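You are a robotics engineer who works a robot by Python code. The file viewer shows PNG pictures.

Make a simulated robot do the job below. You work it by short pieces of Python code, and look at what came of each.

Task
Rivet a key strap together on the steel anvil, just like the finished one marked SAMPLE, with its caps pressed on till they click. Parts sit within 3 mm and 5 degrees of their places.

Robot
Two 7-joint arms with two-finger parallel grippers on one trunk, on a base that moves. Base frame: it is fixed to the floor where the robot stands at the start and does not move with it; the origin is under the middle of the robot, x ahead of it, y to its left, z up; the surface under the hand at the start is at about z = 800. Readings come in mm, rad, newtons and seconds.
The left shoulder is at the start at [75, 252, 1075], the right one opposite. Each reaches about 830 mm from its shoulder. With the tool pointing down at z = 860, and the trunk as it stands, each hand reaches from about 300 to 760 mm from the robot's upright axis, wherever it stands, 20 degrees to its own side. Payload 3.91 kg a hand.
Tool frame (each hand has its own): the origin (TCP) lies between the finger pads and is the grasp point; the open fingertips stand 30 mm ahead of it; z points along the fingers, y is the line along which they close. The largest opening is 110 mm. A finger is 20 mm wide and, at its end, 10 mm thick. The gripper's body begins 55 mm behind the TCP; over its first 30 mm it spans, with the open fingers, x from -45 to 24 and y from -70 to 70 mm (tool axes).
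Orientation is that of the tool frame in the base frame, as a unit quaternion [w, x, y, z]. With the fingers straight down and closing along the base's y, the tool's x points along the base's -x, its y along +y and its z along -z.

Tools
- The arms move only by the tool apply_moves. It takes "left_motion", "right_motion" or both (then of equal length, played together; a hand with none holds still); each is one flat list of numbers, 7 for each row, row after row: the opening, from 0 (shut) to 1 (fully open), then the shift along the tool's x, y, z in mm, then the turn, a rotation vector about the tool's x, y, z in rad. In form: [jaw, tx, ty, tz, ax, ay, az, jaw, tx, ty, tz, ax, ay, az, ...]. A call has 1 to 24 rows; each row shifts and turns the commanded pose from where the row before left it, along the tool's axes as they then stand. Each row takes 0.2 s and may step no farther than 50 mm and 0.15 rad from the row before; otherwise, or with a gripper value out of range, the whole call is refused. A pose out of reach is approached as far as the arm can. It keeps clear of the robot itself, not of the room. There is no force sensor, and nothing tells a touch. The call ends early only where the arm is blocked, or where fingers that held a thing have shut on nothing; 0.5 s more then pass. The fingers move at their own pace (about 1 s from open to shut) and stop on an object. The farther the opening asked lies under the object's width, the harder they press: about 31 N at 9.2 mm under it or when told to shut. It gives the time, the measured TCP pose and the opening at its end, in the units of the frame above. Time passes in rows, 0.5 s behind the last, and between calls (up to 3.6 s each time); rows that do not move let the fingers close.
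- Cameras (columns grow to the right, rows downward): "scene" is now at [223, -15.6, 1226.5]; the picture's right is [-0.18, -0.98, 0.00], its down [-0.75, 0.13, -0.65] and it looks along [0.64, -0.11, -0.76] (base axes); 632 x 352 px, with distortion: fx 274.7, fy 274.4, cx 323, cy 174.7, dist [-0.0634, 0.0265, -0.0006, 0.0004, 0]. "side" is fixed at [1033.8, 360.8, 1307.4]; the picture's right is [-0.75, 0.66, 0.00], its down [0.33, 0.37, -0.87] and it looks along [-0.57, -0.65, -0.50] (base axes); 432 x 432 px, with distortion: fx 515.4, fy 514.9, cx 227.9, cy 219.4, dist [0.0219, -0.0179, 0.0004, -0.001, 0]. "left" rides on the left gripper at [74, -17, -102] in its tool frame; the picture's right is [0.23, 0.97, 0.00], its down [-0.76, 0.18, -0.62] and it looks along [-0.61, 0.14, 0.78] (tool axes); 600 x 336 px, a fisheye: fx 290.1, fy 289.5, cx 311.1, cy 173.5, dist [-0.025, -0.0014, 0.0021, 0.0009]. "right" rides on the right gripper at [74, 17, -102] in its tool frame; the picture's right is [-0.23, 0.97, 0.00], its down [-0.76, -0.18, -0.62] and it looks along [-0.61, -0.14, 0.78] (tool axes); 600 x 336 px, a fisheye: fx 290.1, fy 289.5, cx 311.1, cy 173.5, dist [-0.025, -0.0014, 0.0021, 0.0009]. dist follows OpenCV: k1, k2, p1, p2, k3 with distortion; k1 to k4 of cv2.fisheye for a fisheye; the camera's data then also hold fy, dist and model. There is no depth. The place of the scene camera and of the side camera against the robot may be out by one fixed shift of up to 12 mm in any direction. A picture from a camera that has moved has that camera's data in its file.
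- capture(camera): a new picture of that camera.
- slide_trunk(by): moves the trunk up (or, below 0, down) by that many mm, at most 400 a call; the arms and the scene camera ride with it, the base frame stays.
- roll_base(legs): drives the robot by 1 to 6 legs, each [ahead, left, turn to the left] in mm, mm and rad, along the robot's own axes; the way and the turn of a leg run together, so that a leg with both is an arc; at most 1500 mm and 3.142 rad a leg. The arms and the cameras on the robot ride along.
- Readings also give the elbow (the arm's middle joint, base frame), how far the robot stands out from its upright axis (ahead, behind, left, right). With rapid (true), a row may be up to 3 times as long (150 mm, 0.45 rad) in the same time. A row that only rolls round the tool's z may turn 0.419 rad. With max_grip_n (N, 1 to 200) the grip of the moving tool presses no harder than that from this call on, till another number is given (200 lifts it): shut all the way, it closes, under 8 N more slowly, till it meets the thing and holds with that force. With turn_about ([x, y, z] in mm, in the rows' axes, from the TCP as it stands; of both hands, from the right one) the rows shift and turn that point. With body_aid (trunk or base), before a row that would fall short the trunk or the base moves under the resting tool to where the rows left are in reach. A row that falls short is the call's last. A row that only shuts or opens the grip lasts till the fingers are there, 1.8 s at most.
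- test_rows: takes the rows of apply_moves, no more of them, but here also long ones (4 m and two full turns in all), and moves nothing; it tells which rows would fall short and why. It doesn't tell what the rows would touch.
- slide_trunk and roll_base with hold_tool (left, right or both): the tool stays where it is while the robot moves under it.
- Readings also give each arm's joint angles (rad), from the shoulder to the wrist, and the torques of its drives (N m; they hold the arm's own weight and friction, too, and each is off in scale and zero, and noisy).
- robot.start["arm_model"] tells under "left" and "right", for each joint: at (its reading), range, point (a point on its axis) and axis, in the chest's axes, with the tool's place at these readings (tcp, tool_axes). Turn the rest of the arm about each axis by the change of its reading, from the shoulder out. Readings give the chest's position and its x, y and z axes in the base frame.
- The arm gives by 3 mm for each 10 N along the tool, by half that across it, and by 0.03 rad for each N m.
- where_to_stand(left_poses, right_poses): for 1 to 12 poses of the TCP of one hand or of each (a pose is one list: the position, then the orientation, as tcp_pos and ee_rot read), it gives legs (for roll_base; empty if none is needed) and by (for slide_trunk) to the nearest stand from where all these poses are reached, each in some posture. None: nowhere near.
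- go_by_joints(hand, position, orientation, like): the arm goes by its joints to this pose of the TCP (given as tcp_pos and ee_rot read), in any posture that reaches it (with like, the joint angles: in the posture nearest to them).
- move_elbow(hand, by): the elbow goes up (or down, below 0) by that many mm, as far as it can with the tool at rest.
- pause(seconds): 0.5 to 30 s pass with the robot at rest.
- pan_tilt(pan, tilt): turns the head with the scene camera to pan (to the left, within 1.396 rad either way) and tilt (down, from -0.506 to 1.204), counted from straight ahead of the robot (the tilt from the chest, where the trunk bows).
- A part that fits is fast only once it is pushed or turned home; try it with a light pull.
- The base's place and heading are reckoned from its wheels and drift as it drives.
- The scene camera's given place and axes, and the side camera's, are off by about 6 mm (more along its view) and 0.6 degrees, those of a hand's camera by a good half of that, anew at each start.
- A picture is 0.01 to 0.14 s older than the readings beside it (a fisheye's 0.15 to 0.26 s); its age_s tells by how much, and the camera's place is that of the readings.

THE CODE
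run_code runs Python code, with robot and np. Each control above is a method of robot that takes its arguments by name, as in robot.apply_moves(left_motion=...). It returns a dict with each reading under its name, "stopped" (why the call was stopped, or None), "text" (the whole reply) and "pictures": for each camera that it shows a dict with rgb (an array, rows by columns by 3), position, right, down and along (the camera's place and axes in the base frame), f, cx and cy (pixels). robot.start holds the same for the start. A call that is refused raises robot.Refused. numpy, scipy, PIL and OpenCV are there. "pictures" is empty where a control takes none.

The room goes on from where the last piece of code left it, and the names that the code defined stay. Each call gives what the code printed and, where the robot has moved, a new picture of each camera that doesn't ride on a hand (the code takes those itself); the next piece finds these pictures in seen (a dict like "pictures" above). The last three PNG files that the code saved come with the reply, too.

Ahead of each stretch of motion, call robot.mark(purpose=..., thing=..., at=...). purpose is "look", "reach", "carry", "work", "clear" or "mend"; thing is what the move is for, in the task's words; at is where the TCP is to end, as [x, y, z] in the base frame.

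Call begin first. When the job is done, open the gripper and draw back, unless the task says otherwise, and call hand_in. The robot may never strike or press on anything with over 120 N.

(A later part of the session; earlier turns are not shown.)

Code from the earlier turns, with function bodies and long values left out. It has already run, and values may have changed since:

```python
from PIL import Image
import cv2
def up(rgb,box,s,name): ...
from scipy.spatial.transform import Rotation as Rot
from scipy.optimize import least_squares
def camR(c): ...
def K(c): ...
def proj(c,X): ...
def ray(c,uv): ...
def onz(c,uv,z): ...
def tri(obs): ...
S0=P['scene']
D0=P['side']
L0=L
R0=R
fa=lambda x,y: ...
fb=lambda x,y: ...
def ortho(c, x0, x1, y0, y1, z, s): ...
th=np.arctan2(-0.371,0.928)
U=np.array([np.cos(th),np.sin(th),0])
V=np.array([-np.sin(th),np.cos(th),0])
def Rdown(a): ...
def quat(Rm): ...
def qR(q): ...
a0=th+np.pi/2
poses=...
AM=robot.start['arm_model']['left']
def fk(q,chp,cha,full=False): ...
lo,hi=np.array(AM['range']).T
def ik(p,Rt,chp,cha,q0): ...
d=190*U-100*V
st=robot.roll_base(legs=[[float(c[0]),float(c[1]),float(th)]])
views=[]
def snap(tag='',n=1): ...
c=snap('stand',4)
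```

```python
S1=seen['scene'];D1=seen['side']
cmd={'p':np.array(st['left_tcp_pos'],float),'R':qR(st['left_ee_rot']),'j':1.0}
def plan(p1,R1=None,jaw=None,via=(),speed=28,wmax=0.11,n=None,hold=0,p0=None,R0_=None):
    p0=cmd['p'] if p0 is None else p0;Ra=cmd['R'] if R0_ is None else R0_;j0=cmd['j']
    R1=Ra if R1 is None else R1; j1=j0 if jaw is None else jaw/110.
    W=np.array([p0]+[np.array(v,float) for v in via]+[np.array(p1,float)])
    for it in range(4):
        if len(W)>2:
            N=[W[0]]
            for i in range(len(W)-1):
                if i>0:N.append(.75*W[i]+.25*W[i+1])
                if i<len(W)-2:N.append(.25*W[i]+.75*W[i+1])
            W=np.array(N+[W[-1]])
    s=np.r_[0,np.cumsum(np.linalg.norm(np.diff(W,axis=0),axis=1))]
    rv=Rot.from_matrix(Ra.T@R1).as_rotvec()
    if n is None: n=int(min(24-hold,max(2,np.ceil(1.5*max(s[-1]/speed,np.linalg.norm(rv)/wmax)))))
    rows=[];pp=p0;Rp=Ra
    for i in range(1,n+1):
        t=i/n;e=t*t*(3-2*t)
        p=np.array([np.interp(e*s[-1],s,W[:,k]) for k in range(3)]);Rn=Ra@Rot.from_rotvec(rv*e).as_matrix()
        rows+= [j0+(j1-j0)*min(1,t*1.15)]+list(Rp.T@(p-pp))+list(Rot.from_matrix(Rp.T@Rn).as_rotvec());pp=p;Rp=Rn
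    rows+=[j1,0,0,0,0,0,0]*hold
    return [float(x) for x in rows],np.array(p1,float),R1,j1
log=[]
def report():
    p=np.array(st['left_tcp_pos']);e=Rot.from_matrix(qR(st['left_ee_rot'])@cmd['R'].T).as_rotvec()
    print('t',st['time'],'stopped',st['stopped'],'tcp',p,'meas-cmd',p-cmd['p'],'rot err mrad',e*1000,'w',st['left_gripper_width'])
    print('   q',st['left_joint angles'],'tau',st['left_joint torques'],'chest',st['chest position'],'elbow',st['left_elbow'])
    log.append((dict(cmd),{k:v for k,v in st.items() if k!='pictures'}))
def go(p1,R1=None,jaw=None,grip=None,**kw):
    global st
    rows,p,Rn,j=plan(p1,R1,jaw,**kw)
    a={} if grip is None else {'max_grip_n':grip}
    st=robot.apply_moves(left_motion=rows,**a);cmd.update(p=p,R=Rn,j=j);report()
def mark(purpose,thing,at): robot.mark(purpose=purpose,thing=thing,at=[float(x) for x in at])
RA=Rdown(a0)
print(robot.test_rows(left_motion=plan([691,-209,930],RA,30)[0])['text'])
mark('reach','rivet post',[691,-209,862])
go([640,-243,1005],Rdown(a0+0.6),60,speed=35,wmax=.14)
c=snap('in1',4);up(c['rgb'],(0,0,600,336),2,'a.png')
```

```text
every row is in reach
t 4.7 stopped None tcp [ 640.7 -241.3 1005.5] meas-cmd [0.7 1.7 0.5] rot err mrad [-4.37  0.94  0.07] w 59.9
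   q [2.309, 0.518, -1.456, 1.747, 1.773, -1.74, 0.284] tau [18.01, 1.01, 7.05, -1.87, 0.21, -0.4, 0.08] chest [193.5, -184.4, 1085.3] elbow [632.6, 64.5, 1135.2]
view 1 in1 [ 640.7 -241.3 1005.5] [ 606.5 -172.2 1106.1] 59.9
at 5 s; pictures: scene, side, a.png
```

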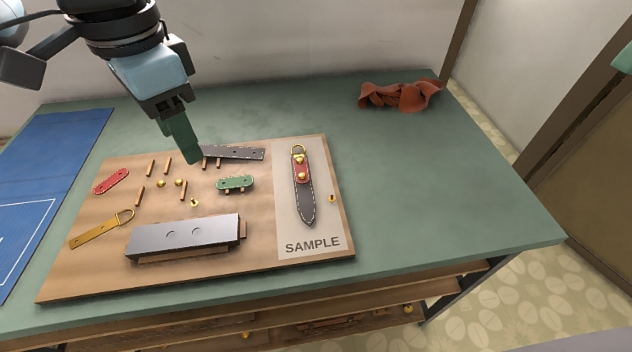

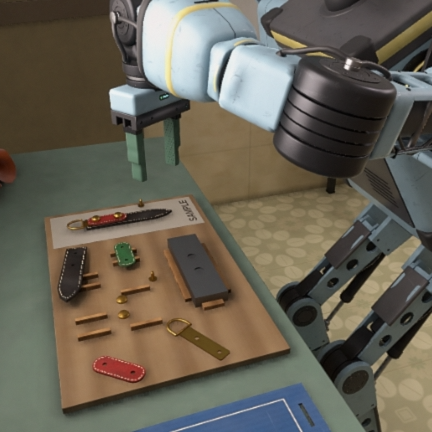

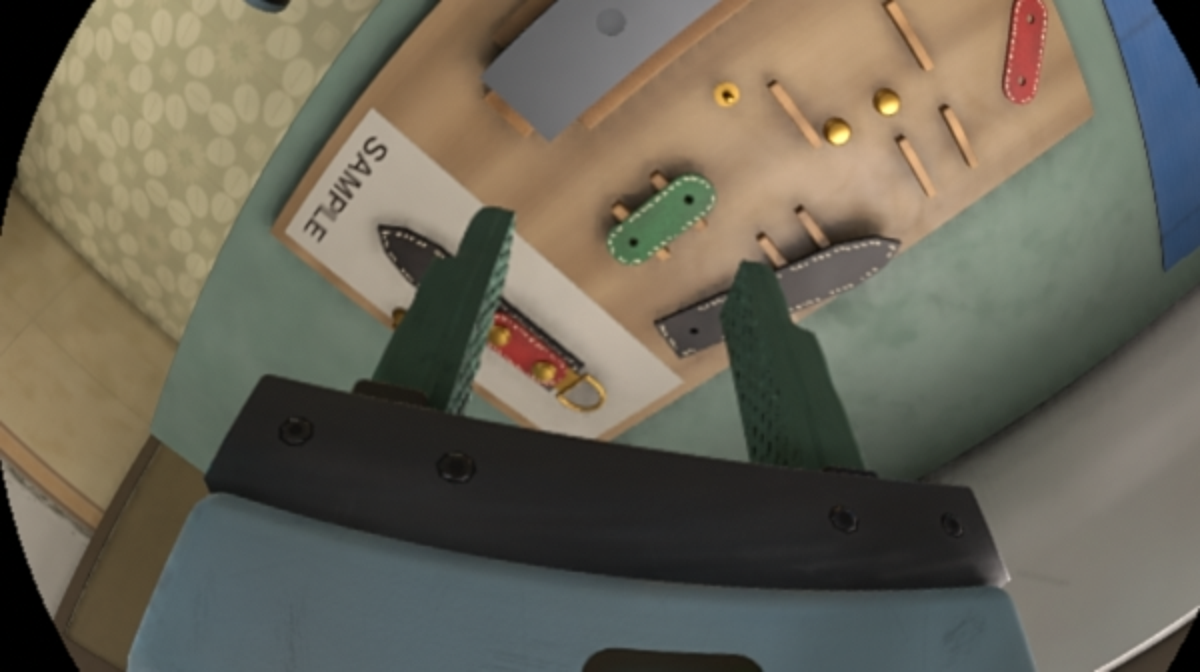

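```python
print(tri([(views[0],np.array([762/2-.25,225/2-.25])),(views[1],np.array([726/2-.25,94/2-.25]))]))
print(tri([(views[0],np.array([639/2-.25,237/2-.25])),(views[1],np.array([633/2-.25,242/2-.25]))]))
go([688,-208,925],RA,30,speed=30,wmax=.13)
c=snap('in2',4);up(c['rgb'],(0,0,600,336),2,'a.png')
```

```text
(array([ 683.61, -212.12,  813.6 ]), [array([ 0.2, -0.4]), array([0.3, 0.6])])
(array([ 678.6 , -309.19,  820.04]), [array([ 0.2, -0.4]), array([0.3, 0.6])])
t 6.3 stopped None tcp [ 687.9 -208.7  924.5] meas-cmd [-0.1 -0.7 -0.5] rot err mrad [-1.71  6.09  0.5 ] w 30.2
   q [2.157, 0.623, -1.508, 1.724, 1.621, -1.649, -0.469] tau [18.34, 1.01, 6.89, -1.12, -0.04, -0.33, 0.16] chest [193.2, -185.5, 1085.6] elbow [633.6, 92.6, 1089.3]
view 2 in2 [ 687.9 -208.7  924.5] [ 700.  -131.4 1026.1] 30.2
at 6 s; pictures: scene, side, a.png
```

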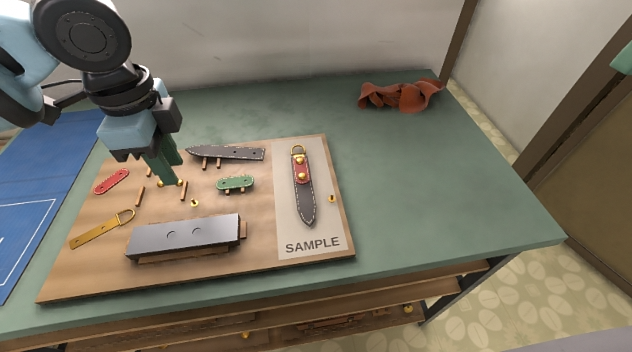

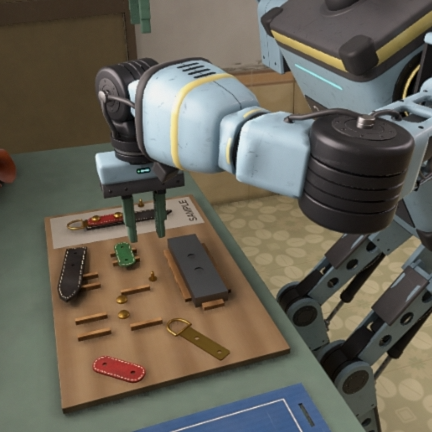

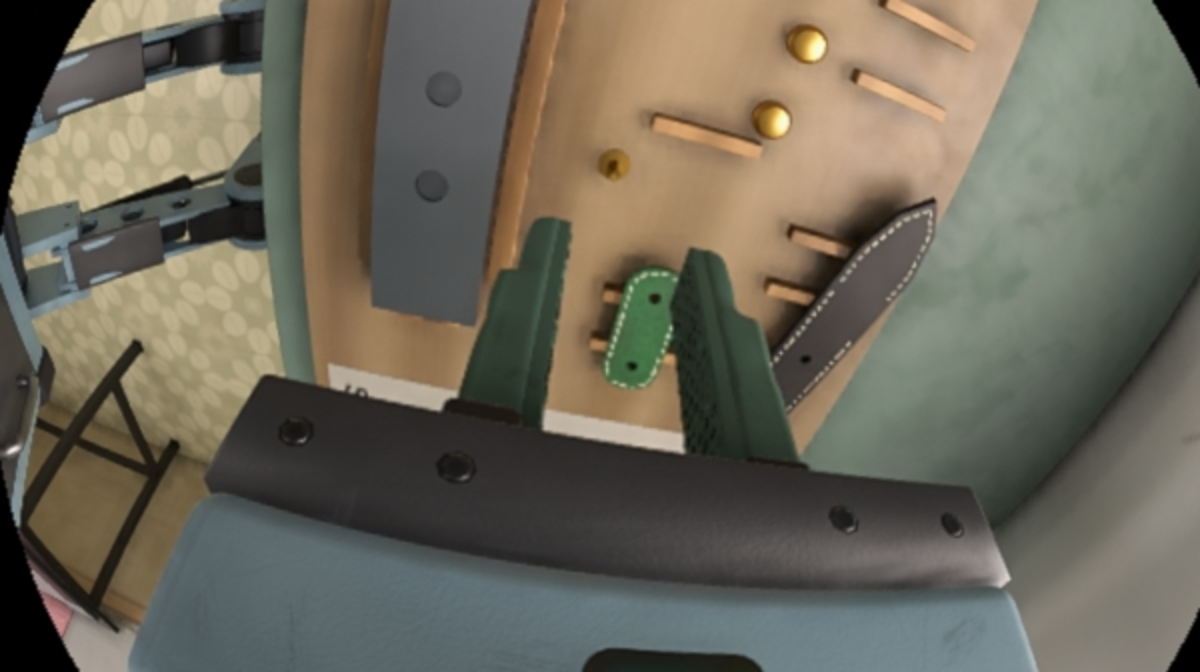

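```python
from PIL import ImageDraw
def crop(c,uv,h=12,s=12,marks=(),gamma=1.0,lines=(),stretch=False):
    u,v=uv;n=int(2*h*s);g=(np.arange(n)+.5)/s-h
    X,Y=np.meshgrid(u+g,v+g);a=cv2.remap(c['rgb'],X.astype(np.float32),Y.astype(np.float32),cv2.INTER_CUBIC)
    a=255*(a/255.)**gamma
    if stretch: a=(a-np.percentile(a,.3))/(np.percentile(a,99.7)-np.percentile(a,.3))*255
    im=Image.fromarray(a.clip(0,255).astype(np.uint8));d=ImageDraw.Draw(im)
    f=lambda m:((m[0]-u+h)*s-.5,(m[1]-v+h)*s-.5)
    for m in marks:
        x,y=f(m);d.line([x-5,y,x+5,y],fill=(0,255,255));d.line([x,y-5,x,y+5],fill=(0,255,255))
    for ln in lines:
        for m in ln:
            x,y=f(m);d.rectangle([x-.5,y-.5,x+.5,y+.5],fill=(255,0,255))
    return im
def montage(items,name,cols=4):
    w=max(i.width for i,_ in items);h=max(i.height for i,_ in items)
    M=Image.new('RGB',(w*cols,h*((len(items)+cols-1)//cols)))
    for k,(im,t) in enumerate(items):
        ImageDraw.Draw(im).text((3,3),t,fill=(255,255,0));M.paste(im,(w*(k%cols),h*(k//cols)))
    M.save(name)
# nominal mount
Rm0=Rot.from_matrix([camR(c)@c['Rt'] for c in views]).mean().as_matrix()
tm0=np.mean([c['Rt'].T@(c['position']-c['tcp']) for c in views],0)
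print(Rm0,[c['Rt'].T@(c['position']-c['tcp']) for c in views])
h2=lambda x,y:np.array([x/2-.25,y/2-.25])
fobs=[(0,(10,-1),h2(425,195)),(0,(10,1),h2(822,280)),(0,(-10,1),h2(797,333)),(1,(10,-1),h2(514,209)),(1,(10,1),h2(743,261)),(1,(-10,1),h2(722,314)),(2,(10,-1),h2(571,220)),(2,(10,1),h2(690,247)),(2,(-10,1),h2(672,302))]
it=[]
for i,(x,sg),uv in fobs:
    c=views[i];pr=proj(c,c['tcp']+c['Rt']@np.array([x,sg*c['w']/2,30]))[0];print(uv,pr)
    it.append((crop(c,uv,12,14,[uv],.7,lines=[[pr]]),str((i,x,sg))))
montage(it,'a.png',3)
```

```text
[[ 0.23  0.97 -0.  ]
 [-0.76  0.18 -0.62]
 [-0.61  0.14  0.78]] [array([  76.05,  -15.97, -101.4 ]), array([  74.48,  -18.5 , -100.87]), array([  75.89,  -17.93, -101.8 ])]
[212.25  97.25] [207.55  98.07]
[410.75 139.75] [409.27 139.12]
[398.25 166.25] [395.82 167.03]
[256.75 104.25] [259.16 104.38]
[371.25 130.25] [372.93 128.27]
[360.75 156.75] [360.88 158.25]
[285.25 109.75] [286.81 111.27]
[344.75 123.25] [344.3  123.09]
[335.75 150.75] [333.99 153.85]
at 6 s; pictures: a.png
```

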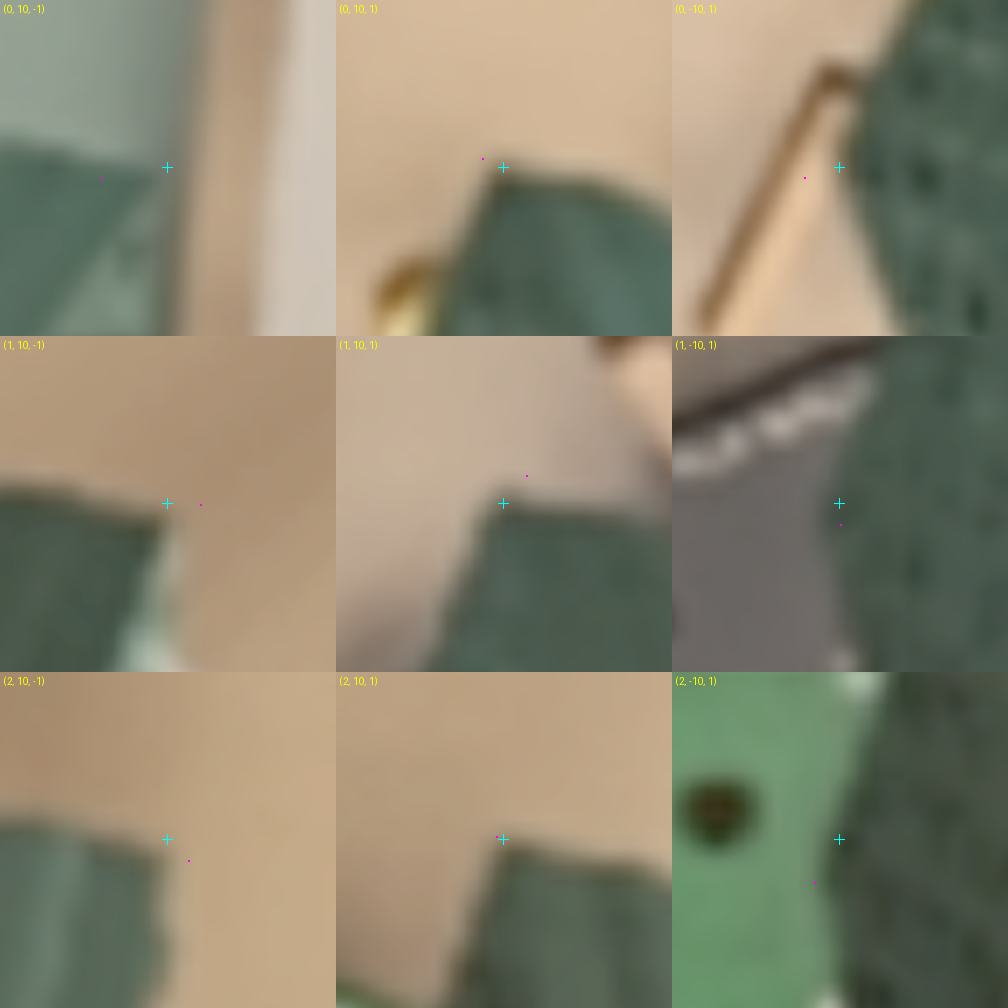

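```python
tn=np.array([74,-17,-102.])
cm=[np.array([549.1,-304.1,1114.8])]+[l[0]['p'] for l in log]
cR=[views[0]['Rt']]+[l[0]['R'] for l in log]
CH=np.array([193.4,-184.8,1085.3]);CA=st['chest axes']
for c,p,Rc in zip(views,cm,cR):
    Rt=camR(c).T@Rm0; f,Rf=fk(c['q'],CH,CA)
    print('cam-cmd',c['position']-Rt@tn-p,'read-cmd',c['tcp']-p,'fk-cmd',f-p,'| rot',1000*Rot.from_matrix(Rt@Rc.T).as_rotvec(),1000*Rot.from_matrix(c['Rt']@Rc.T).as_rotvec(),1000*Rot.from_matrix(Rf@Rc.T).as_rotvec())
s0=robot.start
print(qR(s0['left_ee_rot']).T@(L0['position']-s0['left_tcp_pos']),qR(s0['right_ee_rot']).T@(R0['position']-s0['right_tcp_pos']))
print(L0['position']-camR(L0).T@Rm0@tn-fk(s0['left_joint angles'],np.array(s0['chest position']),s0['chest axes'])[0])
a=[robot.capture(camera='left')['pictures']['left'] for i in range(3)]
print([x['position'] for x in a],np.std(a[0]['rgb'].astype(float)-a[1]['rgb']))
print(st['text'])
```

```text
cam-cmd [-1.53  1.58 -0.58] read-cmd [0. 0. 0.] fk-cmd [ 0.12  1.17 -0.15] | rot [-0.91 -0.08 -0.55] [0. 0. 0.] [-0.18 -0.7   0.64]
cam-cmd [-0.77  1.91 -0.64] read-cmd [0.7 1.7 0.5] fk-cmd [ 0.24  1.22 -0.27] | rot [-4.29  1.19  1.98] [-4.37  0.94  0.07] [-4.97  0.99  0.01]
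cam-cmd [-0.26  1.4  -0.7 ] read-cmd [-0.1 -0.7 -0.5] fk-cmd [-0.16 -0.03 -1.83] | rot [-1.85  5.02 -0.85] [-1.71  6.09  0.5 ] [-1.47  6.9  -0.93]
[  75.44  -17.25 -101.41] [  74.     18.2  -101.35]
[ 0.11  0.08 -0.96]
[array([ 700. , -131.4, 1026.1]), array([ 700. , -131.4, 1026.1]), array([ 700. , -131.4, 1026.1])] 2.0977791579760448
time: 6.3
left_tcp_pos: [687.9, -208.7, 924.5]
left_ee_rot: [-0.001, 0.828, 0.561, -0.003]
left_gripper_width: 30.2
left_joint angles: [2.157, 0.623, -1.508, 1.724, 1.621, -1.649, -0.469]
left_joint torques: [18.34, 1.01, 6.89, -1.12, -0.04, -0.33, 0.16]
left_elbow: [633.6, 92.6, 1089.3]
right_tcp_pos: [364.8, -695.3, 1117.9]
right_ee_rot: [0.0, 0.188, 0.982, 0.0]
right_gripper_width: 109.8
right_joint angles: [0.41, 2.114, 0.48, 1.845, 2.176, -1.691, 0.483]
right_joint torques: [9.07, 10.96, 5.29, -3.38, 0.19, 0.02, 0.04]
right_elbow: [60.8, -700.5, 1253.2]
left joints allow a turn about the tool's z of: [2.443, -3.491]
trunk travel left (down, up): [-338.0, 176.0]
robot x, y, heading: [138.3, -161.2, -0.379]
stands out: [582.0, 309.0, 489.0, 609.0]
chest position: [193.2, -185.5, 1085.6]
chest axes: [[0.7928, -0.3156, -0.5214], [0.3698, 0.9291, -0.0001], [0.4845, -0.1928, 0.8533]]
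head pan, tilt: [-0.176, 0.862]
at 6 s; pictures: none, as the robot has not moved
```

```python
from scipy.ndimage import map_coordinates,gaussian_filter1d
def samp(c,uv):
    if 'flt' not in c:
        from scipy.ndimage import spline_filter
        c['flt']=[spline_filter(c['rgb'][...,k].astype(float)) for k in range(3)]
    return np.stack([map_coordinates(c['flt'][k],[uv[...,1],uv[...,0]],order=3,prefilter=False,mode='nearest') for k in range(3)],-1)
def edges(c,Pn,Nn,span,pol=0,wv=None):
    t=np.linspace(-span,span,61);X=Pn[:,None,:]+t[None,:,None]*Nn[:,None,:]
    I=samp(c,proj(c,X.reshape(-1,3))).reshape(len(Pn),len(t),3);G=np.gradient(I,t,axis=1)
    g=np.linalg.norm(G,axis=2) if (pol==0 and wv is None) else (pol*G.mean(2) if wv is None else G@np.array(wv,float))
    k=g[:,1:-1].argmax(1)+1;r=np.arange(len(Pn));a,b,d=g[r,k-1],g[r,k],g[r,k+1]
    off=np.clip(.5*(a-d)/np.minimum(a-2*b+d,-1e-9),-1,1);tt=t[k]+off*(t[1]-t[0])
    return Pn+tt[:,None]*Nn,b*((k>1)&(k<len(t)-2))
def circ(c,X,r,span=None,pol=0,wv=None,arc=(0,360),fixr=False,its=3):
    X=np.array(X,float);span=span or min(r*.6,3);an=np.radians(np.linspace(*arc,40,endpoint=False));N=np.c_[np.cos(an),np.sin(an),0*an];r0=r
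    for i in range(its):
        E,w=edges(c,X+r*N,N,span*(1 if i==0 else .7),pol,wv);w=np.clip(w/max(np.median(w),1e-6),0,1)
        s=least_squares(lambda p:np.r_[w*(np.hypot(*(E[:,:2]-p[:2]).T)-p[2]),(30 if fixr else .05)*(p[2]-r0)],[X[0],X[1],r],loss='cauchy',f_scale=.25)
        X[:2]=s.x[:2];r=s.x[2]
    return X,r,E,np.median(np.abs(s.fun))
def line(c,A,B,span=2.5,pol=0,wv=None,n=30):
    A=np.array(A,float);B=np.array(B,float)
    for i in range(2):
        t=np.linspace(0,1,n);N=np.cross([0,0,1],B-A);N/=np.linalg.norm(N);Pn=A+t[:,None]*(B-A)
        E,w=edges(c,Pn,np.tile(N,(n,1)),span*(1 if i==0 else .6),pol,wv);d=(E-Pn)@N;w=np.clip(w/max(np.median(w),1e-6),0,1)
        s=least_squares(lambda p:w*(d-p[0]*(1-t)-p[1]*t),[np.median(d)]*2,loss='cauchy',f_scale=.2)
        A=A+s.x[0]*N;B=B+s.x[1]*N
    return A,B,E
obs={}
def addc(i,name,xy,z,r,**kw):
    c=views[i];X,rr,E,e=circ(c,onz(c,h2(*xy),z),r,**kw);uv=proj(c,X)[0];obs[(i,name)]=uv
    print(i,name,X,round(rr,2),round(e,2));h=max(6,np.abs(proj(c,E)-uv).max()*1.3)
    return crop(c,uv,h,110/h,[uv],.8,[proj(c,E)],True),f'{i} {name}'
it=[]
for a in [(0,'dL',(828,165),829,7),(0,'dR',(778,151),829,7),(1,'dR',(610,22),829,7),(2,'dL',(443,89),829,7),(2,'dR',(431,185),829,7)]: it.append(addc(*a,pol=1))
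for a in [(0,'g1',(690,247),821,2.5),(0,'g2',(639,237),821,2.5),(1,'g1',(689,199),821,2.5),(1,'g2',(633,242),821,2.5),(2,'g1',(654,298),821,2.5),(2,'g2',(632,366),821,2.5),
          (0,'s1',(643,325),818,2.5),(0,'s2',(599,308),815,2.5),(1,'s2',(694,330),815,2.5),(2,'s1',(805,359),818,2.5)]: it.append(addc(*a,pol=1))
for a in [(0,'p1',(762,225),812,7),(1,'p1',(726,94),812,7),(2,'p1',(613,164),812,7),(0,'p2',(458,123),812,7),(0,'cR',(778,290),812,8.5),(1,'cR',(837,131),812,8.5),(2,'cR',(771,120),812,8.5),(1,'cL',(887,102),812,8.5),(2,'cL',(806,44),812,8.5)]: it.append(addc(*a,wv=[0,0,1]))
montage(it,'a.png',6)
```

```text
0 dL [ 630.46 -163.84  829.  ] 4.9 0.1
0 dR [ 616.12 -203.09  829.  ] 6.34 0.45
1 dR [ 613.9  -202.31  829.  ] 6.87 0.06
2 dL [ 630.72 -163.51  829.  ] 6.7 0.07
2 dR [ 615.58 -199.15  829.  ] 6.74 0.06
0 g1 [ 693.87 -272.15  821.  ] 2.06 0.09
0 g2 [ 678.8  -309.25  821.  ] 2.06 0.13
1 g1 [ 692.63 -271.48  821.  ] 2.46 0.08
1 g2 [ 677.88 -308.27  821.  ] 2.19 0.11
2 g1 [ 691.58 -269.09  821.  ] 2.6 0.1
2 g2 [ 676.68 -305.01  821.  ] 2.32 0.08
0 s1 [ 764.88 -317.92  818.  ] 2.35 0.13
0 s2 [ 743.63 -351.4   815.  ] 2.33 0.11
1 s2 [ 741.63 -350.97  815.  ] 2.18 0.12
2 s1 [ 760.11 -316.18  818.  ] 2.22 0.1
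0 p1 [ 684.68 -212.15  812.  ] 8.86 0.09
1 p1 [ 683.72 -211.93  812.  ] 8.12 0.1
2 p1 [ 683.51 -209.94  812.  ] 6.45 0.16
0 p2 [ 566.04 -426.13  812.  ] 6.3 0.08
0 cR [ 750.1  -199.16  812.  ] 8.56 0.21
1 cR [ 747.94 -198.94  812.  ] 8.5 0.31
2 cR [ 746.27 -198.6   812.  ] 8.27 0.25
1 cL [ 762.7  -168.67  812.  ] 8.68 0.45
2 cL [ 762.09 -168.76  812.  ] 8.08 0.28
at 6 s; pictures: a.png
```

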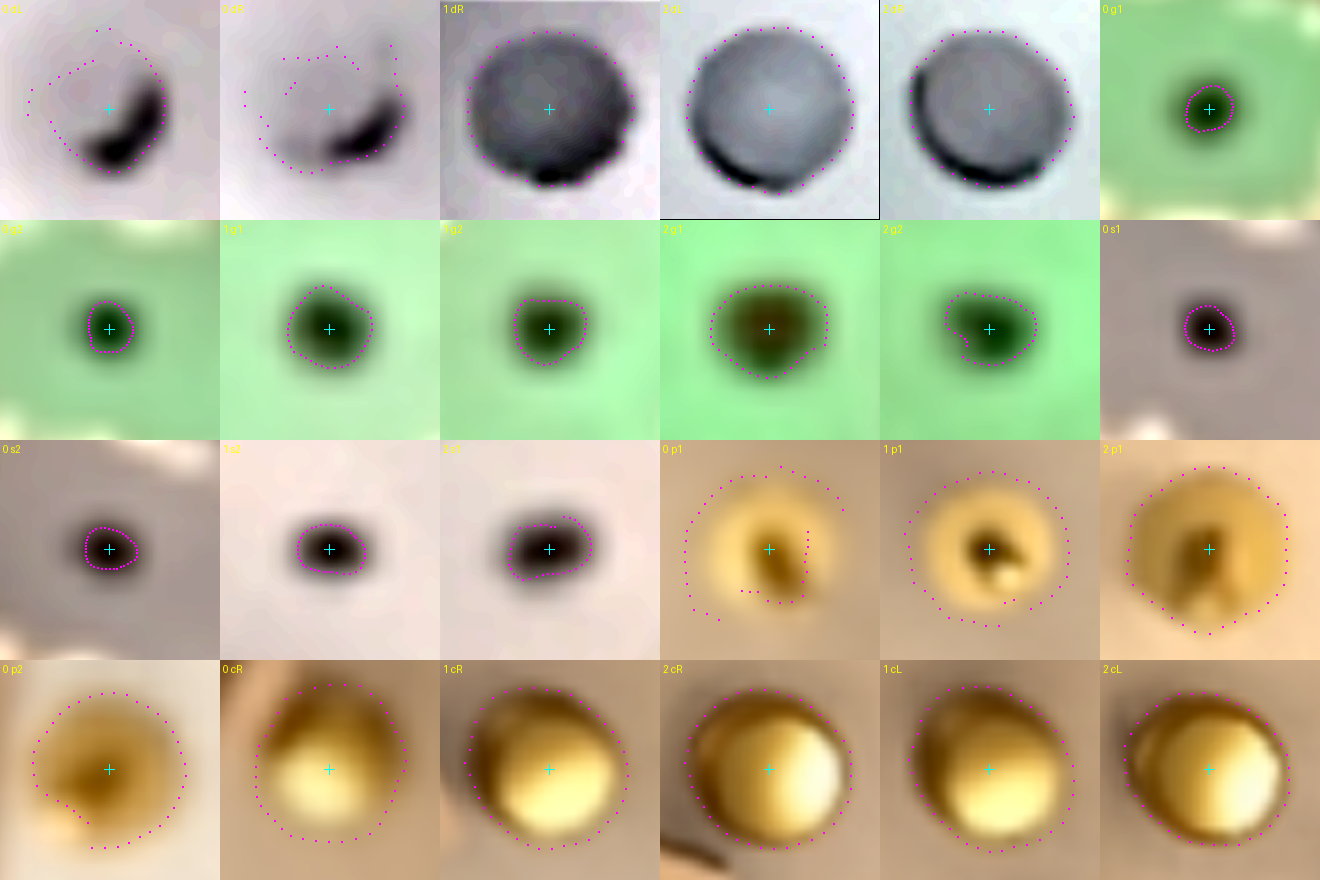

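```python
for k in [(0,'dL'),(0,'dR')]: obs.pop(k,None)
eobs=[] # (view, rect, side, pixels)
def adde(i,rect,side,a,b,z,span=4,**kw):
    c=views[i];A,B,E=line(c,onz(c,h2(*a),z),onz(c,h2(*b),z),span,**kw);eobs.append((i,rect,side,proj(c,E)))
# sides: 0 near(-u) 1 far(+u) 2 right(-v) 3 left(+v)
adde(0,'anvil',0,(705,92),(898,154),829);adde(0,'anvil',1,(690,156),(876,210),829);adde(0,'anvil',2,(696,96),(681,148),829);adde(0,'anvil',3,(903,162),(886,207),829)
adde(1,'anvil',0,(490,73),(552,5),829);adde(1,'anvil',1,(560,134),(712,5),829);adde(1,'anvil',2,(489,85),(546,136),829)
adde(2,'anvil',0,(388,10),(372,295),829,3);adde(2,'anvil',1,(529,10),(477,315),829,3);adde(2,'anvil',2,(380,305),(470,323),829,3)
adde(0,'board',0,(640,8),(1010,147),810);adde(0,'board',1,(440,316),(800,382),810);adde(0,'board',2,(452,10),(429,180),810);adde(0,'board',3,(1018,162),(930,335),810)
adde(1,'board',0,(282,220),(432,8),810);adde(1,'board',1,(615,433),(715,379),810);adde(1,'board',1,(815,315),(1085,124),810);adde(1,'board',2,(282,238),(385,315),810);adde(1,'board',3,(1091,108),(1060,8),810)
adde(2,'board',0,(307,10),(312,370),810);adde(2,'board',1,(1035,8),(812,440),810)
def showe(i,name):
    im=Image.fromarray(views[i]['rgb'][:250]).resize((1500,625),Image.BICUBIC);d=ImageDraw.Draw(im)
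    for j,_,_,px in eobs:
        if j==i:
            for u,v in px: d.rectangle([(u+.5)*2.5-1,(v+.5)*2.5-1,(u+.5)*2.5,(v+.5)*2.5],fill=(255,0,255))
    im.save(name)
for i,n in zip(range(3),'abc'): showe(i,n+'.png')
# finger corners read from the enlargements
F=[(109.9,10,-1,[212.6,97.4]),(109.9,10,1,[410.2,139.5]),(109.9,-10,1,[398.1,165.7]),(59.9,10,-1,[257.2,104.7]),(59.9,10,1,[370.4,129.7]),(59.9,-10,1,[359.6,157.9]),(30.2,10,-1,[285.6,110.6]),(30.2,10,1,[344.2,123.3]),(30.2,-10,1,[334.6,152.6])]
```

```text
at 6 s; pictures: a.png, b.png, c.png
```

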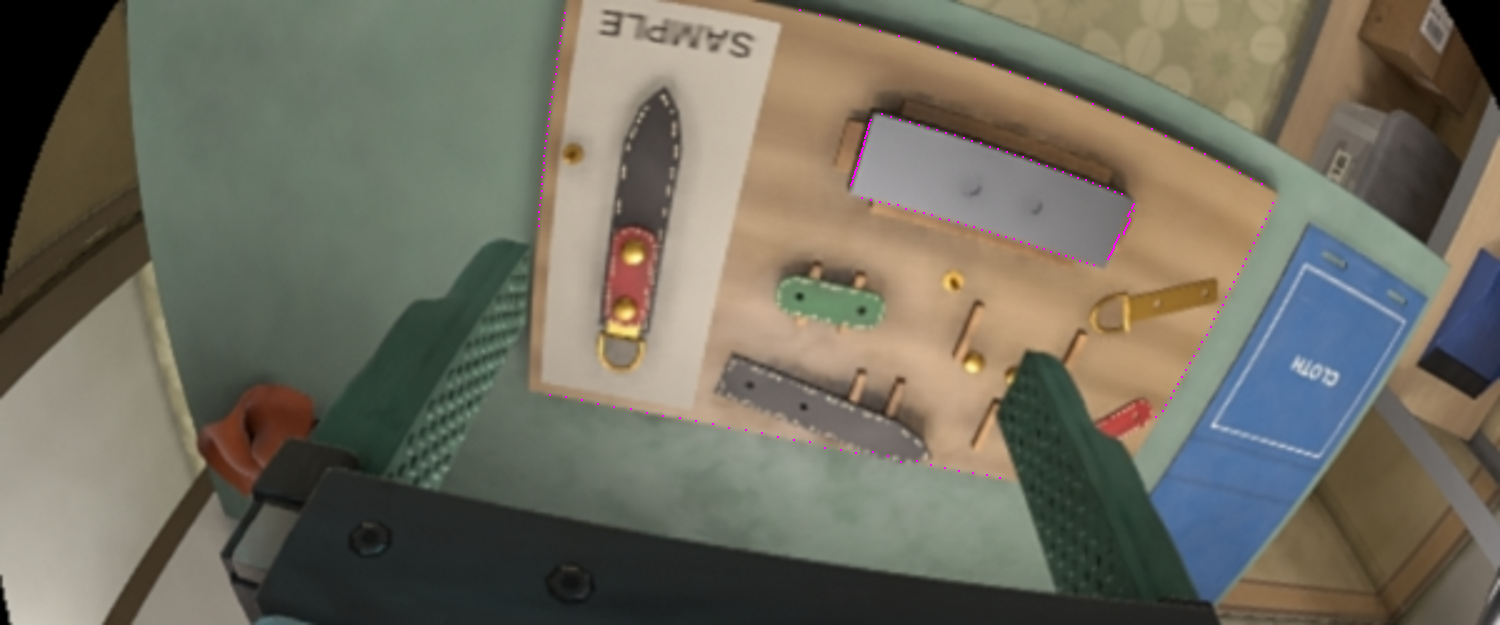

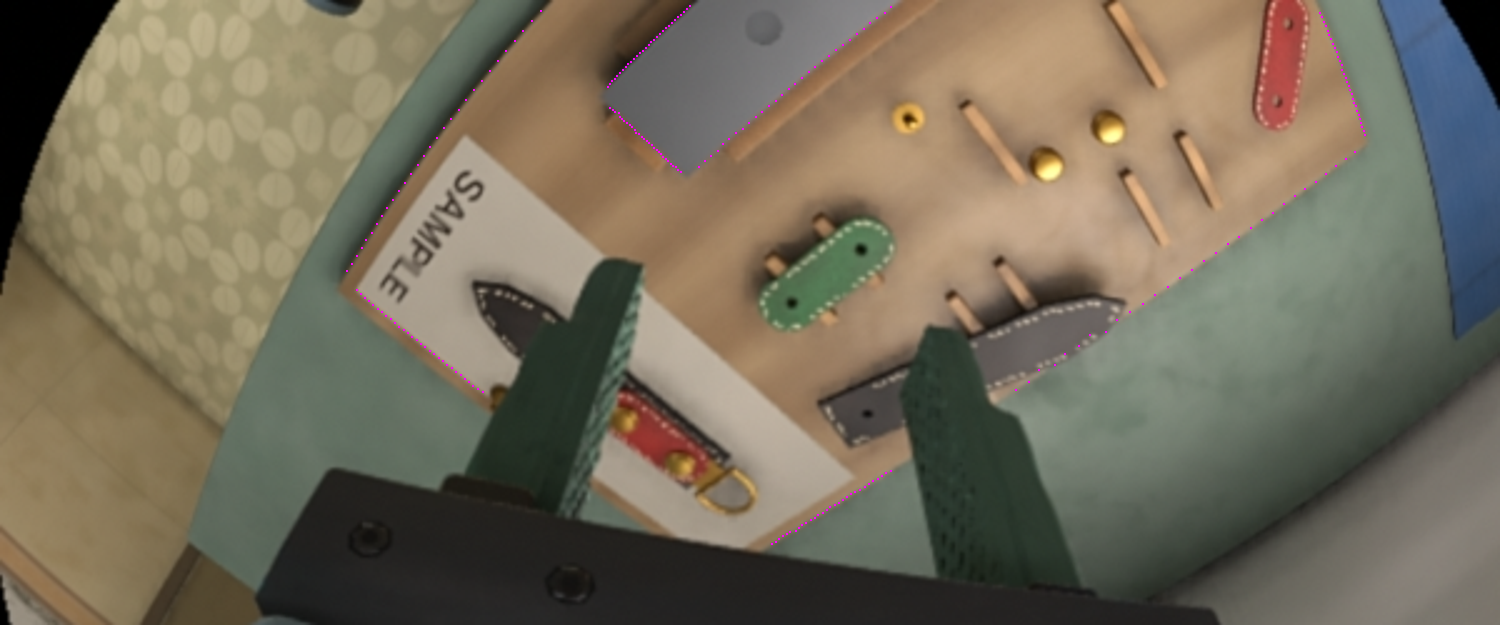

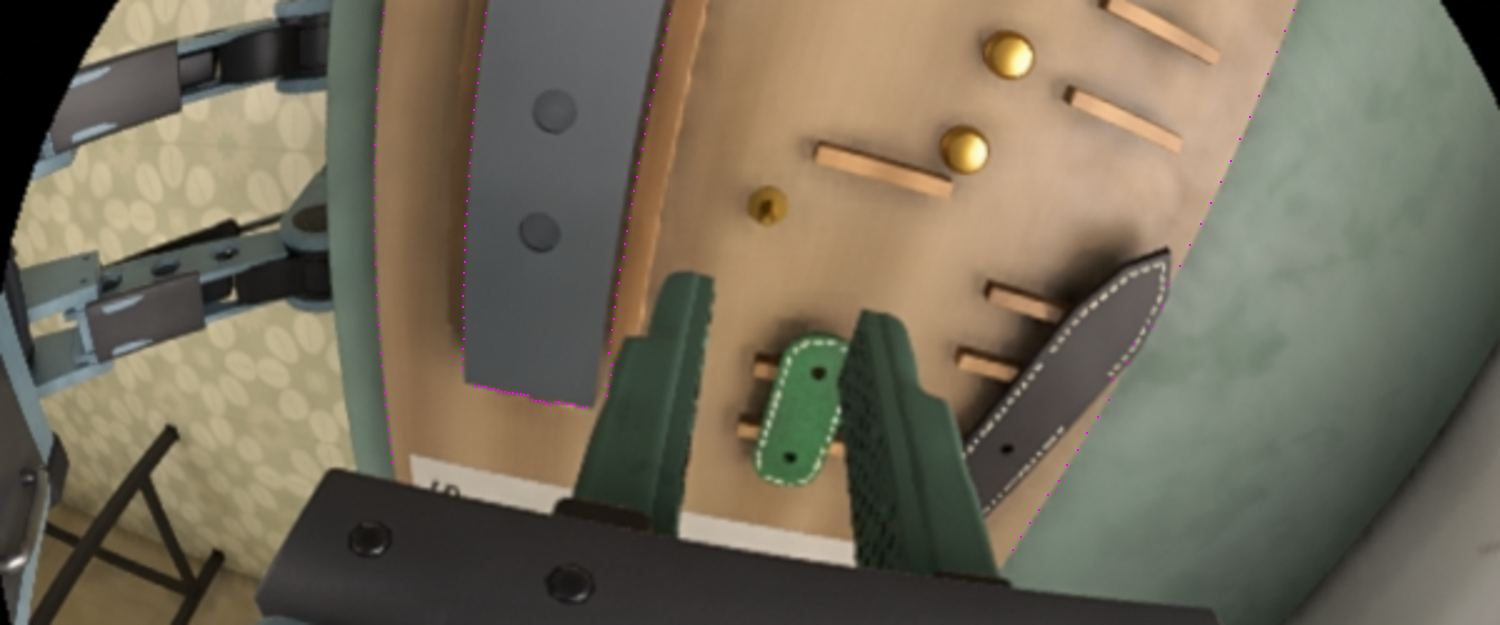

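```python
eobs=[e for e in eobs if e[:3] not in [(1,'board',2),(0,'board',2),(2,'anvil',1)]]
CI={k:views[0][k] for k in('f','fy','cx','cy','dist','model')};CI.update(position=np.zeros(3),right=[1,0,0],down=[0,1,0],along=[0,0,1])
def pc(Y):
    Y=np.atleast_2d(Y);r=np.hypot(Y[:,0],Y[:,1]); t=np.arctan2(r,Y[:,2]); k=CI['dist']
    s=t*(1+k[0]*t**2+k[1]*t**4+k[2]*t**6+k[3]*t**8)/np.maximum(r,1e-9)
    return np.c_[CI['cx']+CI['f']*Y[:,0]*s,CI['cy']+CI['fy']*Y[:,1]*s]
rv=lambda v:Rot.from_rotvec(v).as_matrix()
def nomtool(c):
    Rt=camR(c).T@Rm0;return c['position']-Rt@tn,Rt
sig={'p1':.5,'p2':.5,'cL':.7,'cR':.7}
CAL={}
def BA(sp=.25,sr=.0012,useF=True,verbose=True):
    vs=sorted({k[0] for k in obs}|{e[0] for e in eobs});names=sorted({n for _,n in obs if sum(k[1]==n for k in obs)>1})
    X0=[tri([(views[i],uv) for (i,m),uv in obs.items() if m==n])[0] for n in names]
    rect0={'anvil':[th,829,620,670,-24,146],'board':[th,810,575,865,-200,265]}
    x0=np.r_[np.zeros(8),np.zeros(6*len(vs)),np.ravel(X0),rect0['anvil'],rect0['board']]
    er=[ray(CI,e[3]) for e in eobs];NT={i:nomtool(views[i]) for i in vs}
    def un(x):
        Rm=Rm0@rv(x[3:6]/1000).T;tm=tn+x[:3];T={}
        for k,i in enumerate(vs):
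            d=x[8+6*k:14+6*k];p=NT[i][0]+d[:3];Rt=rv(d[3:]/1000)@NT[i][1];T[i]=(p+Rt@tm,Rm@Rt.T,p,Rt)
        o=8+6*len(vs);return Rm,tm,T,dict(zip(names,x[o:o+3*len(names)].reshape(-1,3))),{'anvil':x[-12:-6],'board':x[-6:]}
    def f(x,split=False):
        Rm,tm,T,X,rc=un(x);r={}
        r['prior']=np.r_[x[:3]/3,x[3:6]/7,x[6]/.3,x[7]/.3,(x[8:8+6*len(vs)].reshape(-1,6)/([sp]*3+[sr*1000]*3)).ravel()]
        for (i,n),uv in obs.items():
            if n in X: r[(i,n)]=(pc(T[i][1]@(X[n]-T[i][0]))[0]-uv)/sig.get(n,.2)
        for k,(e,d) in enumerate(zip(eobs,er)):
            C,Rc=T[e[0]][:2];q=rc[e[1]];dw=d@Rc;n=np.array([np.cos(q[0]),np.sin(q[0]),0]);m=np.array([-n[1],n[0],0])
            if e[2]>1:n,m=m,n
            N=np.cross(m,n*q[2+e[2]]+[0,0,q[1]]-C);N/=np.linalg.norm(N);z=dw@N*290
            r[(e[0],e[1],e[2],k)]=np.sign(z)*np.sqrt(np.log1p((z/.5)**2))*.5/(.25*np.sqrt(len(z)/3))
        if useF: r['F']=np.ravel([(pc(Rm@(np.array([xx*(1+x[7]/10),sg*(w/2+x[6]),30])-tm))[0]-uv)/([.35,.35] if xx>0 else [.35,1.2]) for w,xx,sg,uv in F])
        return r if split else np.concatenate(list(r.values()))
    s=least_squares(f,x0,x_scale='jac');Rm,tm,T,X,rc=un(s.x);sd=np.sqrt(np.diag(np.linalg.pinv(s.jac.T@s.jac)))
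    CAL.update(Rm=Rm,tm=tm,T=T,X=X,rc=rc)
    print('cost',s.cost,'mount',s.x[:8],'sd',sd[:8]);print({k:v for k,v in rc.items()},'sd z',sd[-11],sd[-5],'ang',s.x[-12],s.x[-6])
    if verbose:
        for k,i in enumerate(vs):print('view',i,s.x[8+6*k:14+6*k])
        print(X)
        print({k:round(float(np.sqrt((v**2).sum())),1) for k,v in f(s.x,True).items() if (v**2).sum()>3})
        if useF:print(f(s.x,True)['F'])
BA(useF=False,verbose=False);BA()
```

```text
cost 43.14135567648156 mount [ 4.82 -0.41 -0.03 -1.12 -0.74 -3.57 -0.    0.  ] sd [1.24 1.27 3.   2.28 2.13 5.76 0.3  0.3 ]
{'anvil': array([ -0.39, 819.2 , 617.35, 668.5 , -20.01, 153.93]), 'board': array([-3.83e-01,  8.01e+02,  5.72e+02,  8.67e+02,  3.11e+08,  2.75e+02])} sd z 3.149265400596276 3.185175576765543 ang -0.38540420917840845 -0.38349226699799827
cost 59.54113859540878 mount [ 2.35 -1.72 -3.26  0.11  3.31 -8.99  0.73 -0.46] sd [0.4  0.32 0.49 1.75 1.65 1.84 0.13 0.15]
{'anvil': array([ -0.38, 823.06, 617.09, 668.05, -24.65, 148.76]), 'board': array([-3.79e-01,  8.05e+02,  5.72e+02,  8.66e+02, -1.04e+09,  2.70e+02])} sd z 0.6428630251408088 0.8770239614783152 ang -0.3803157399336456 -0.3790074821584311
view 0 [-0.09  0.07 -0.02  1.08  0.35 -1.14]
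view 1 [-0.07  0.11 -0.1  -0.07  0.5  -1.53]
view 2 [ 0.16 -0.18  0.12 -0.72  0.03  3.27]
{'cL': array([ 763.1 , -165.16,  810.58]), 'cR': array([ 747.29, -195.69,  811.54]), 'dR': array([ 611.87, -200.23,  822.64]), 'g1': array([ 692.53, -269.84,  818.09]), 'g2': array([ 677.74, -307.53,  817.52]), 'p1': array([ 683.34, -209.24,  808.29]), 's1': array([ 762.98, -315.58,  817.09]), 's2': array([ 742.55, -349.63,  813.03])}
{'prior': 5.0, (0, 'anvil', 3, 3): 2.9, (2, 'anvil', 0, 7): 2.3, (2, 'anvil', 2, 8): 2.5, (0, 'board', 0, 9): 2.1, (0, 'board', 1, 10): 2.5, (1, 'board', 1, 14): 2.2, (2, 'board', 0, 16): 2.7, (2, 'board', 1, 17): 3.7, 'F': 4.1}
[-2.28 -0.61  0.36  0.28 -1.57 -0.14  1.67  1.43  0.11 -0.76 -1.15 -0.59  0.73  0.09  1.02 -0.03 -0.05 -0.49]
at 6 s; pictures: none, as the robot has not moved
```

```python
go([683.6,-210.7,872],RA,20,speed=20)
c=snap('p1 above',6);up(c['rgb'],(100,0,500,230),3,'a.png')
def cal(c):
    p,Rt=nomtool(c);Rc=CAL['Rm']@Rt.T;d=dict(c);d.update(position=p+Rt@CAL['tm'],right=Rc[0],down=Rc[1],along=Rc[2],p=p,Rt=Rt);return d
def off(c):
    d=cal(c);print('tool',d['p'],'tool-cmd',d['p']-cmd['p'],'tip-cmd',d['p']+d['Rt'][:,2]*30-cmd['p']-cmd['R'][:,2]*30,'rot',1000*Rot.from_matrix(d['Rt']@cmd['R'].T).as_rotvec());f,Rf=fk(c['q'],CH,CA);print('  fk-cmd',f-cmd['p'],1000*Rot.from_matrix(Rf@cmd['R'].T).as_rotvec());return d
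d=off(c)
```

```text
t 7.6 stopped None tcp [ 683.2 -210.4  870.8] meas-cmd [-0.4  0.3 -1.2] rot err mrad [-2.78  0.53 -1.15] w 21.3
   q [2.087, 0.623, -1.569, 1.747, 1.541, -1.557, -0.449] tau [18.34, 0.13, 6.91, -0.45, 0.05, -0.23, 0.23] chest [193.8, -185.1, 1085.0] elbow [631.0, 95.5, 1066.0]
view 3 p1 above [ 683.2 -210.4  870.8] [ 694.1 -133.3  973.2] 21.3
tool [ 682.78 -208.67  871.41] tool-cmd [-0.82  2.03 -0.59] tip-cmd [-0.73  1.93 -0.59] rot [-3.29 -3.01  0.72]
  fk-cmd [-0.26  0.43 -0.97] [-1.53 -0.95 -0.89]
at 8 s; pictures: scene, side, a.png
```

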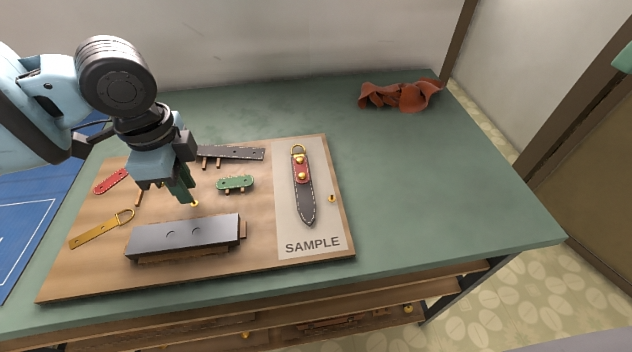

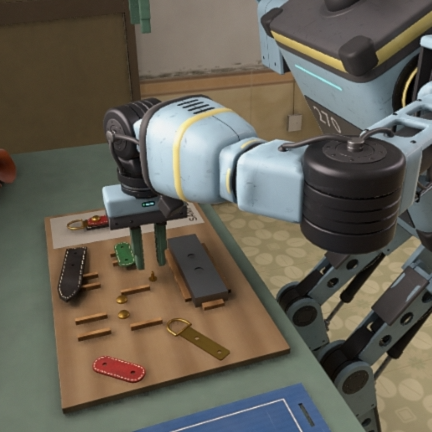

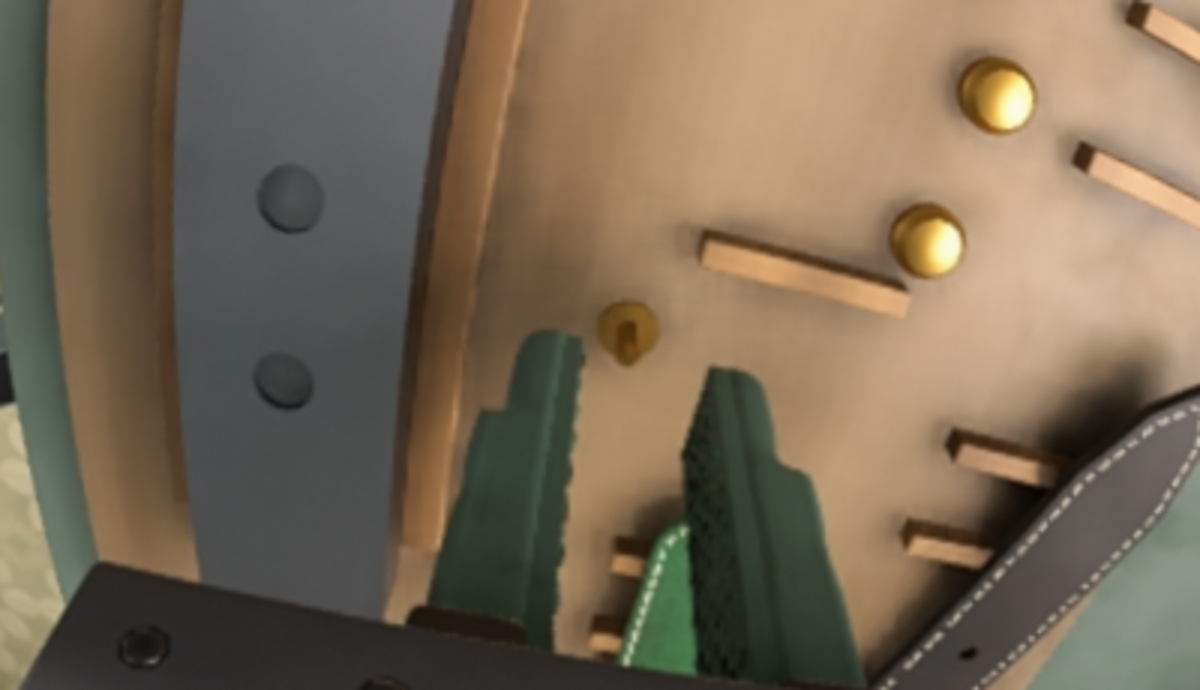

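```python
def addp(i,name,r,X=None,**kw):
    c=cal(views[i]);X,rr,E,e=circ(c,CAL['X'][name] if X is None else X,r,**kw);uv=proj(c,X)[0];obs[(i,name)]=uv
    print(i,name,X,round(rr,2),round(e,2));h=max(6,np.abs(proj(c,E)-uv).max()*1.3)
    return crop(c,uv,h,130/h,[uv],.8,[proj(c,E)],True),f'{i} {name}'
h3=lambda x,y:(2*(100+(x+.5)/3),2*(y+.5)/3)
it=[addp(3,'dR',7,pol=1),addc(3,'dL',h3(291,198),829,6.8,pol=1),addp(3,'p1',6.5,wv=[0,0,1],arc=(-80,210)),addp(3,'cL',8.3,wv=[0,0,1],span=1.5),addp(3,'cR',8.3,wv=[0,0,1],span=1.5),addp(3,'s1',2.5,pol=1)]
adde(3,'anvil',0,h3(180,10),h3(200,570),829,2.5);adde(3,'board',0,h3(50,10),h3(95,550),810,3)
d=cal(views[3]);uv=proj(d,CAL['X']['p1'])[0]
for x,sg in[(9.5,-1),(9.5,1),(-9.5,1)]:
    pr=proj(d,d['p']+d['Rt']@np.array([x,sg*(d['w']/2+.7),30]))[0];print(pr);it.append((crop(d,pr,10,13,[pr],.7),'f'))
montage(it,'a.png',5)
BA(.3,.0018,useF=False,verbose=False);BA(.3,.0018)
montage([(crop(d,uv+[0,2],18,16,gamma=.8),'post'),(crop(D0,fb(614,482),9,32,gamma=.8),'side')],'b.png',2)
```

```text
3 dR [ 611.03 -199.61  822.64] 7.7 0.14
3 dL [ 627.68 -165.3   829.  ] 6.66 0.07
3 p1 [ 681.15 -211.03  808.29] 6.88 0.09
3 cL [ 761.85 -165.17  810.58] 8.36 0.2
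3 cR [ 745.65 -196.01  811.54] 8.61 0.25
3 s1 [ 763.98 -317.72  817.09] 2.35 0.07
[294.31 112.41]
[336.47 121.5 ]
[326.96 150.39]
cost 85.12590528996903 mount [ 3.    1.27  0.13  2.1  -2.7  -6.26 -0.   -0.  ] sd [1.08 1.24 3.   2.38 1.95 5.88 0.3  0.3 ]
{'anvil': array([ -0.38, 823.37, 619.15, 669.88, -26.42, 144.99]), 'board': array([       -0.38,       805.09,       574.29,       865.65, -22489466.85,       266.62])} sd z 3.083021538514722 3.098938586408473 ang -0.3756222928534493 -0.3782051802566445
cost 106.90032783587792 mount [  2.55  -1.78  -2.73   0.3   -0.18 -10.99   0.67  -0.55] sd [0.4  0.36 0.49 1.94 1.7  1.93 0.13 0.15]
{'anvil': array([ -0.37, 825.73, 617.18, 667.98, -30.28, 141.62]), 'board': array([-3.74e-01,  8.07e+02,  5.72e+02,  8.64e+02, -1.00e+10,  2.64e+02])} sd z 0.5792246089389824 0.7075619559986065 ang -0.37114172435759774 -0.37439507840031155
view 0 [-0.08  0.35 -0.14  2.08  1.12  0.04]
view 1 [-0.31  0.25  0.23  1.28  0.62 -0.03]
view 2 [ 0.01 -0.11  0.46 -2.78  1.37  3.55]
view 3 [ 0.37 -0.49 -0.54 -0.34 -0.06 -0.84]
{'cL': array([ 761.78, -165.45,  811.41]), 'cR': array([ 745.58, -195.49,  813.84]), 'dL': array([ 636.98, -158.71,  851.59]), 'dR': array([ 611.48, -200.66,  822.35]), 'g1': array([ 692.22, -269.43,  819.93]), 'g2': array([ 677.6 , -306.96,  819.49]), 'p1': array([ 682.28, -209.2 ,  812.08]), 's1': array([ 762.58, -314.45,  819.66]), 's2': array([ 742.03, -348.51,  815.29])}
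{'prior': 6.0, (2, 'dL'): 1.8, (2, 'dR'): 3.3, (2, 's1'): 2.4, (2, 'p1'): 2.7, (3, 'dR'): 2.7, (3, 'p1'): 2.0, (3, 's1'): 2.4, (0, 'anvil', 3, 3): 2.9, (2, 'anvil', 0, 7): 4.8, (2, 'anvil', 2, 8): 3.3, (0, 'board', 0, 9): 1.8, (0, 'board', 1, 10): 2.3, (1, 'board', 1, 14): 2.2, (2, 'board', 0, 16): 3.7, (2, 'board', 1, 17): 3.3, (3, 'anvil', 0, 18): 2.0, 'F': 4.4}
[-2.59 -1.23  0.41  0.83 -1.52 -0.19  1.63  1.1   0.03 -0.48 -1.25 -0.73  0.85 -0.05  0.82  0.08 -0.27 -0.67]
at 8 s; pictures: a.png, b.png
```

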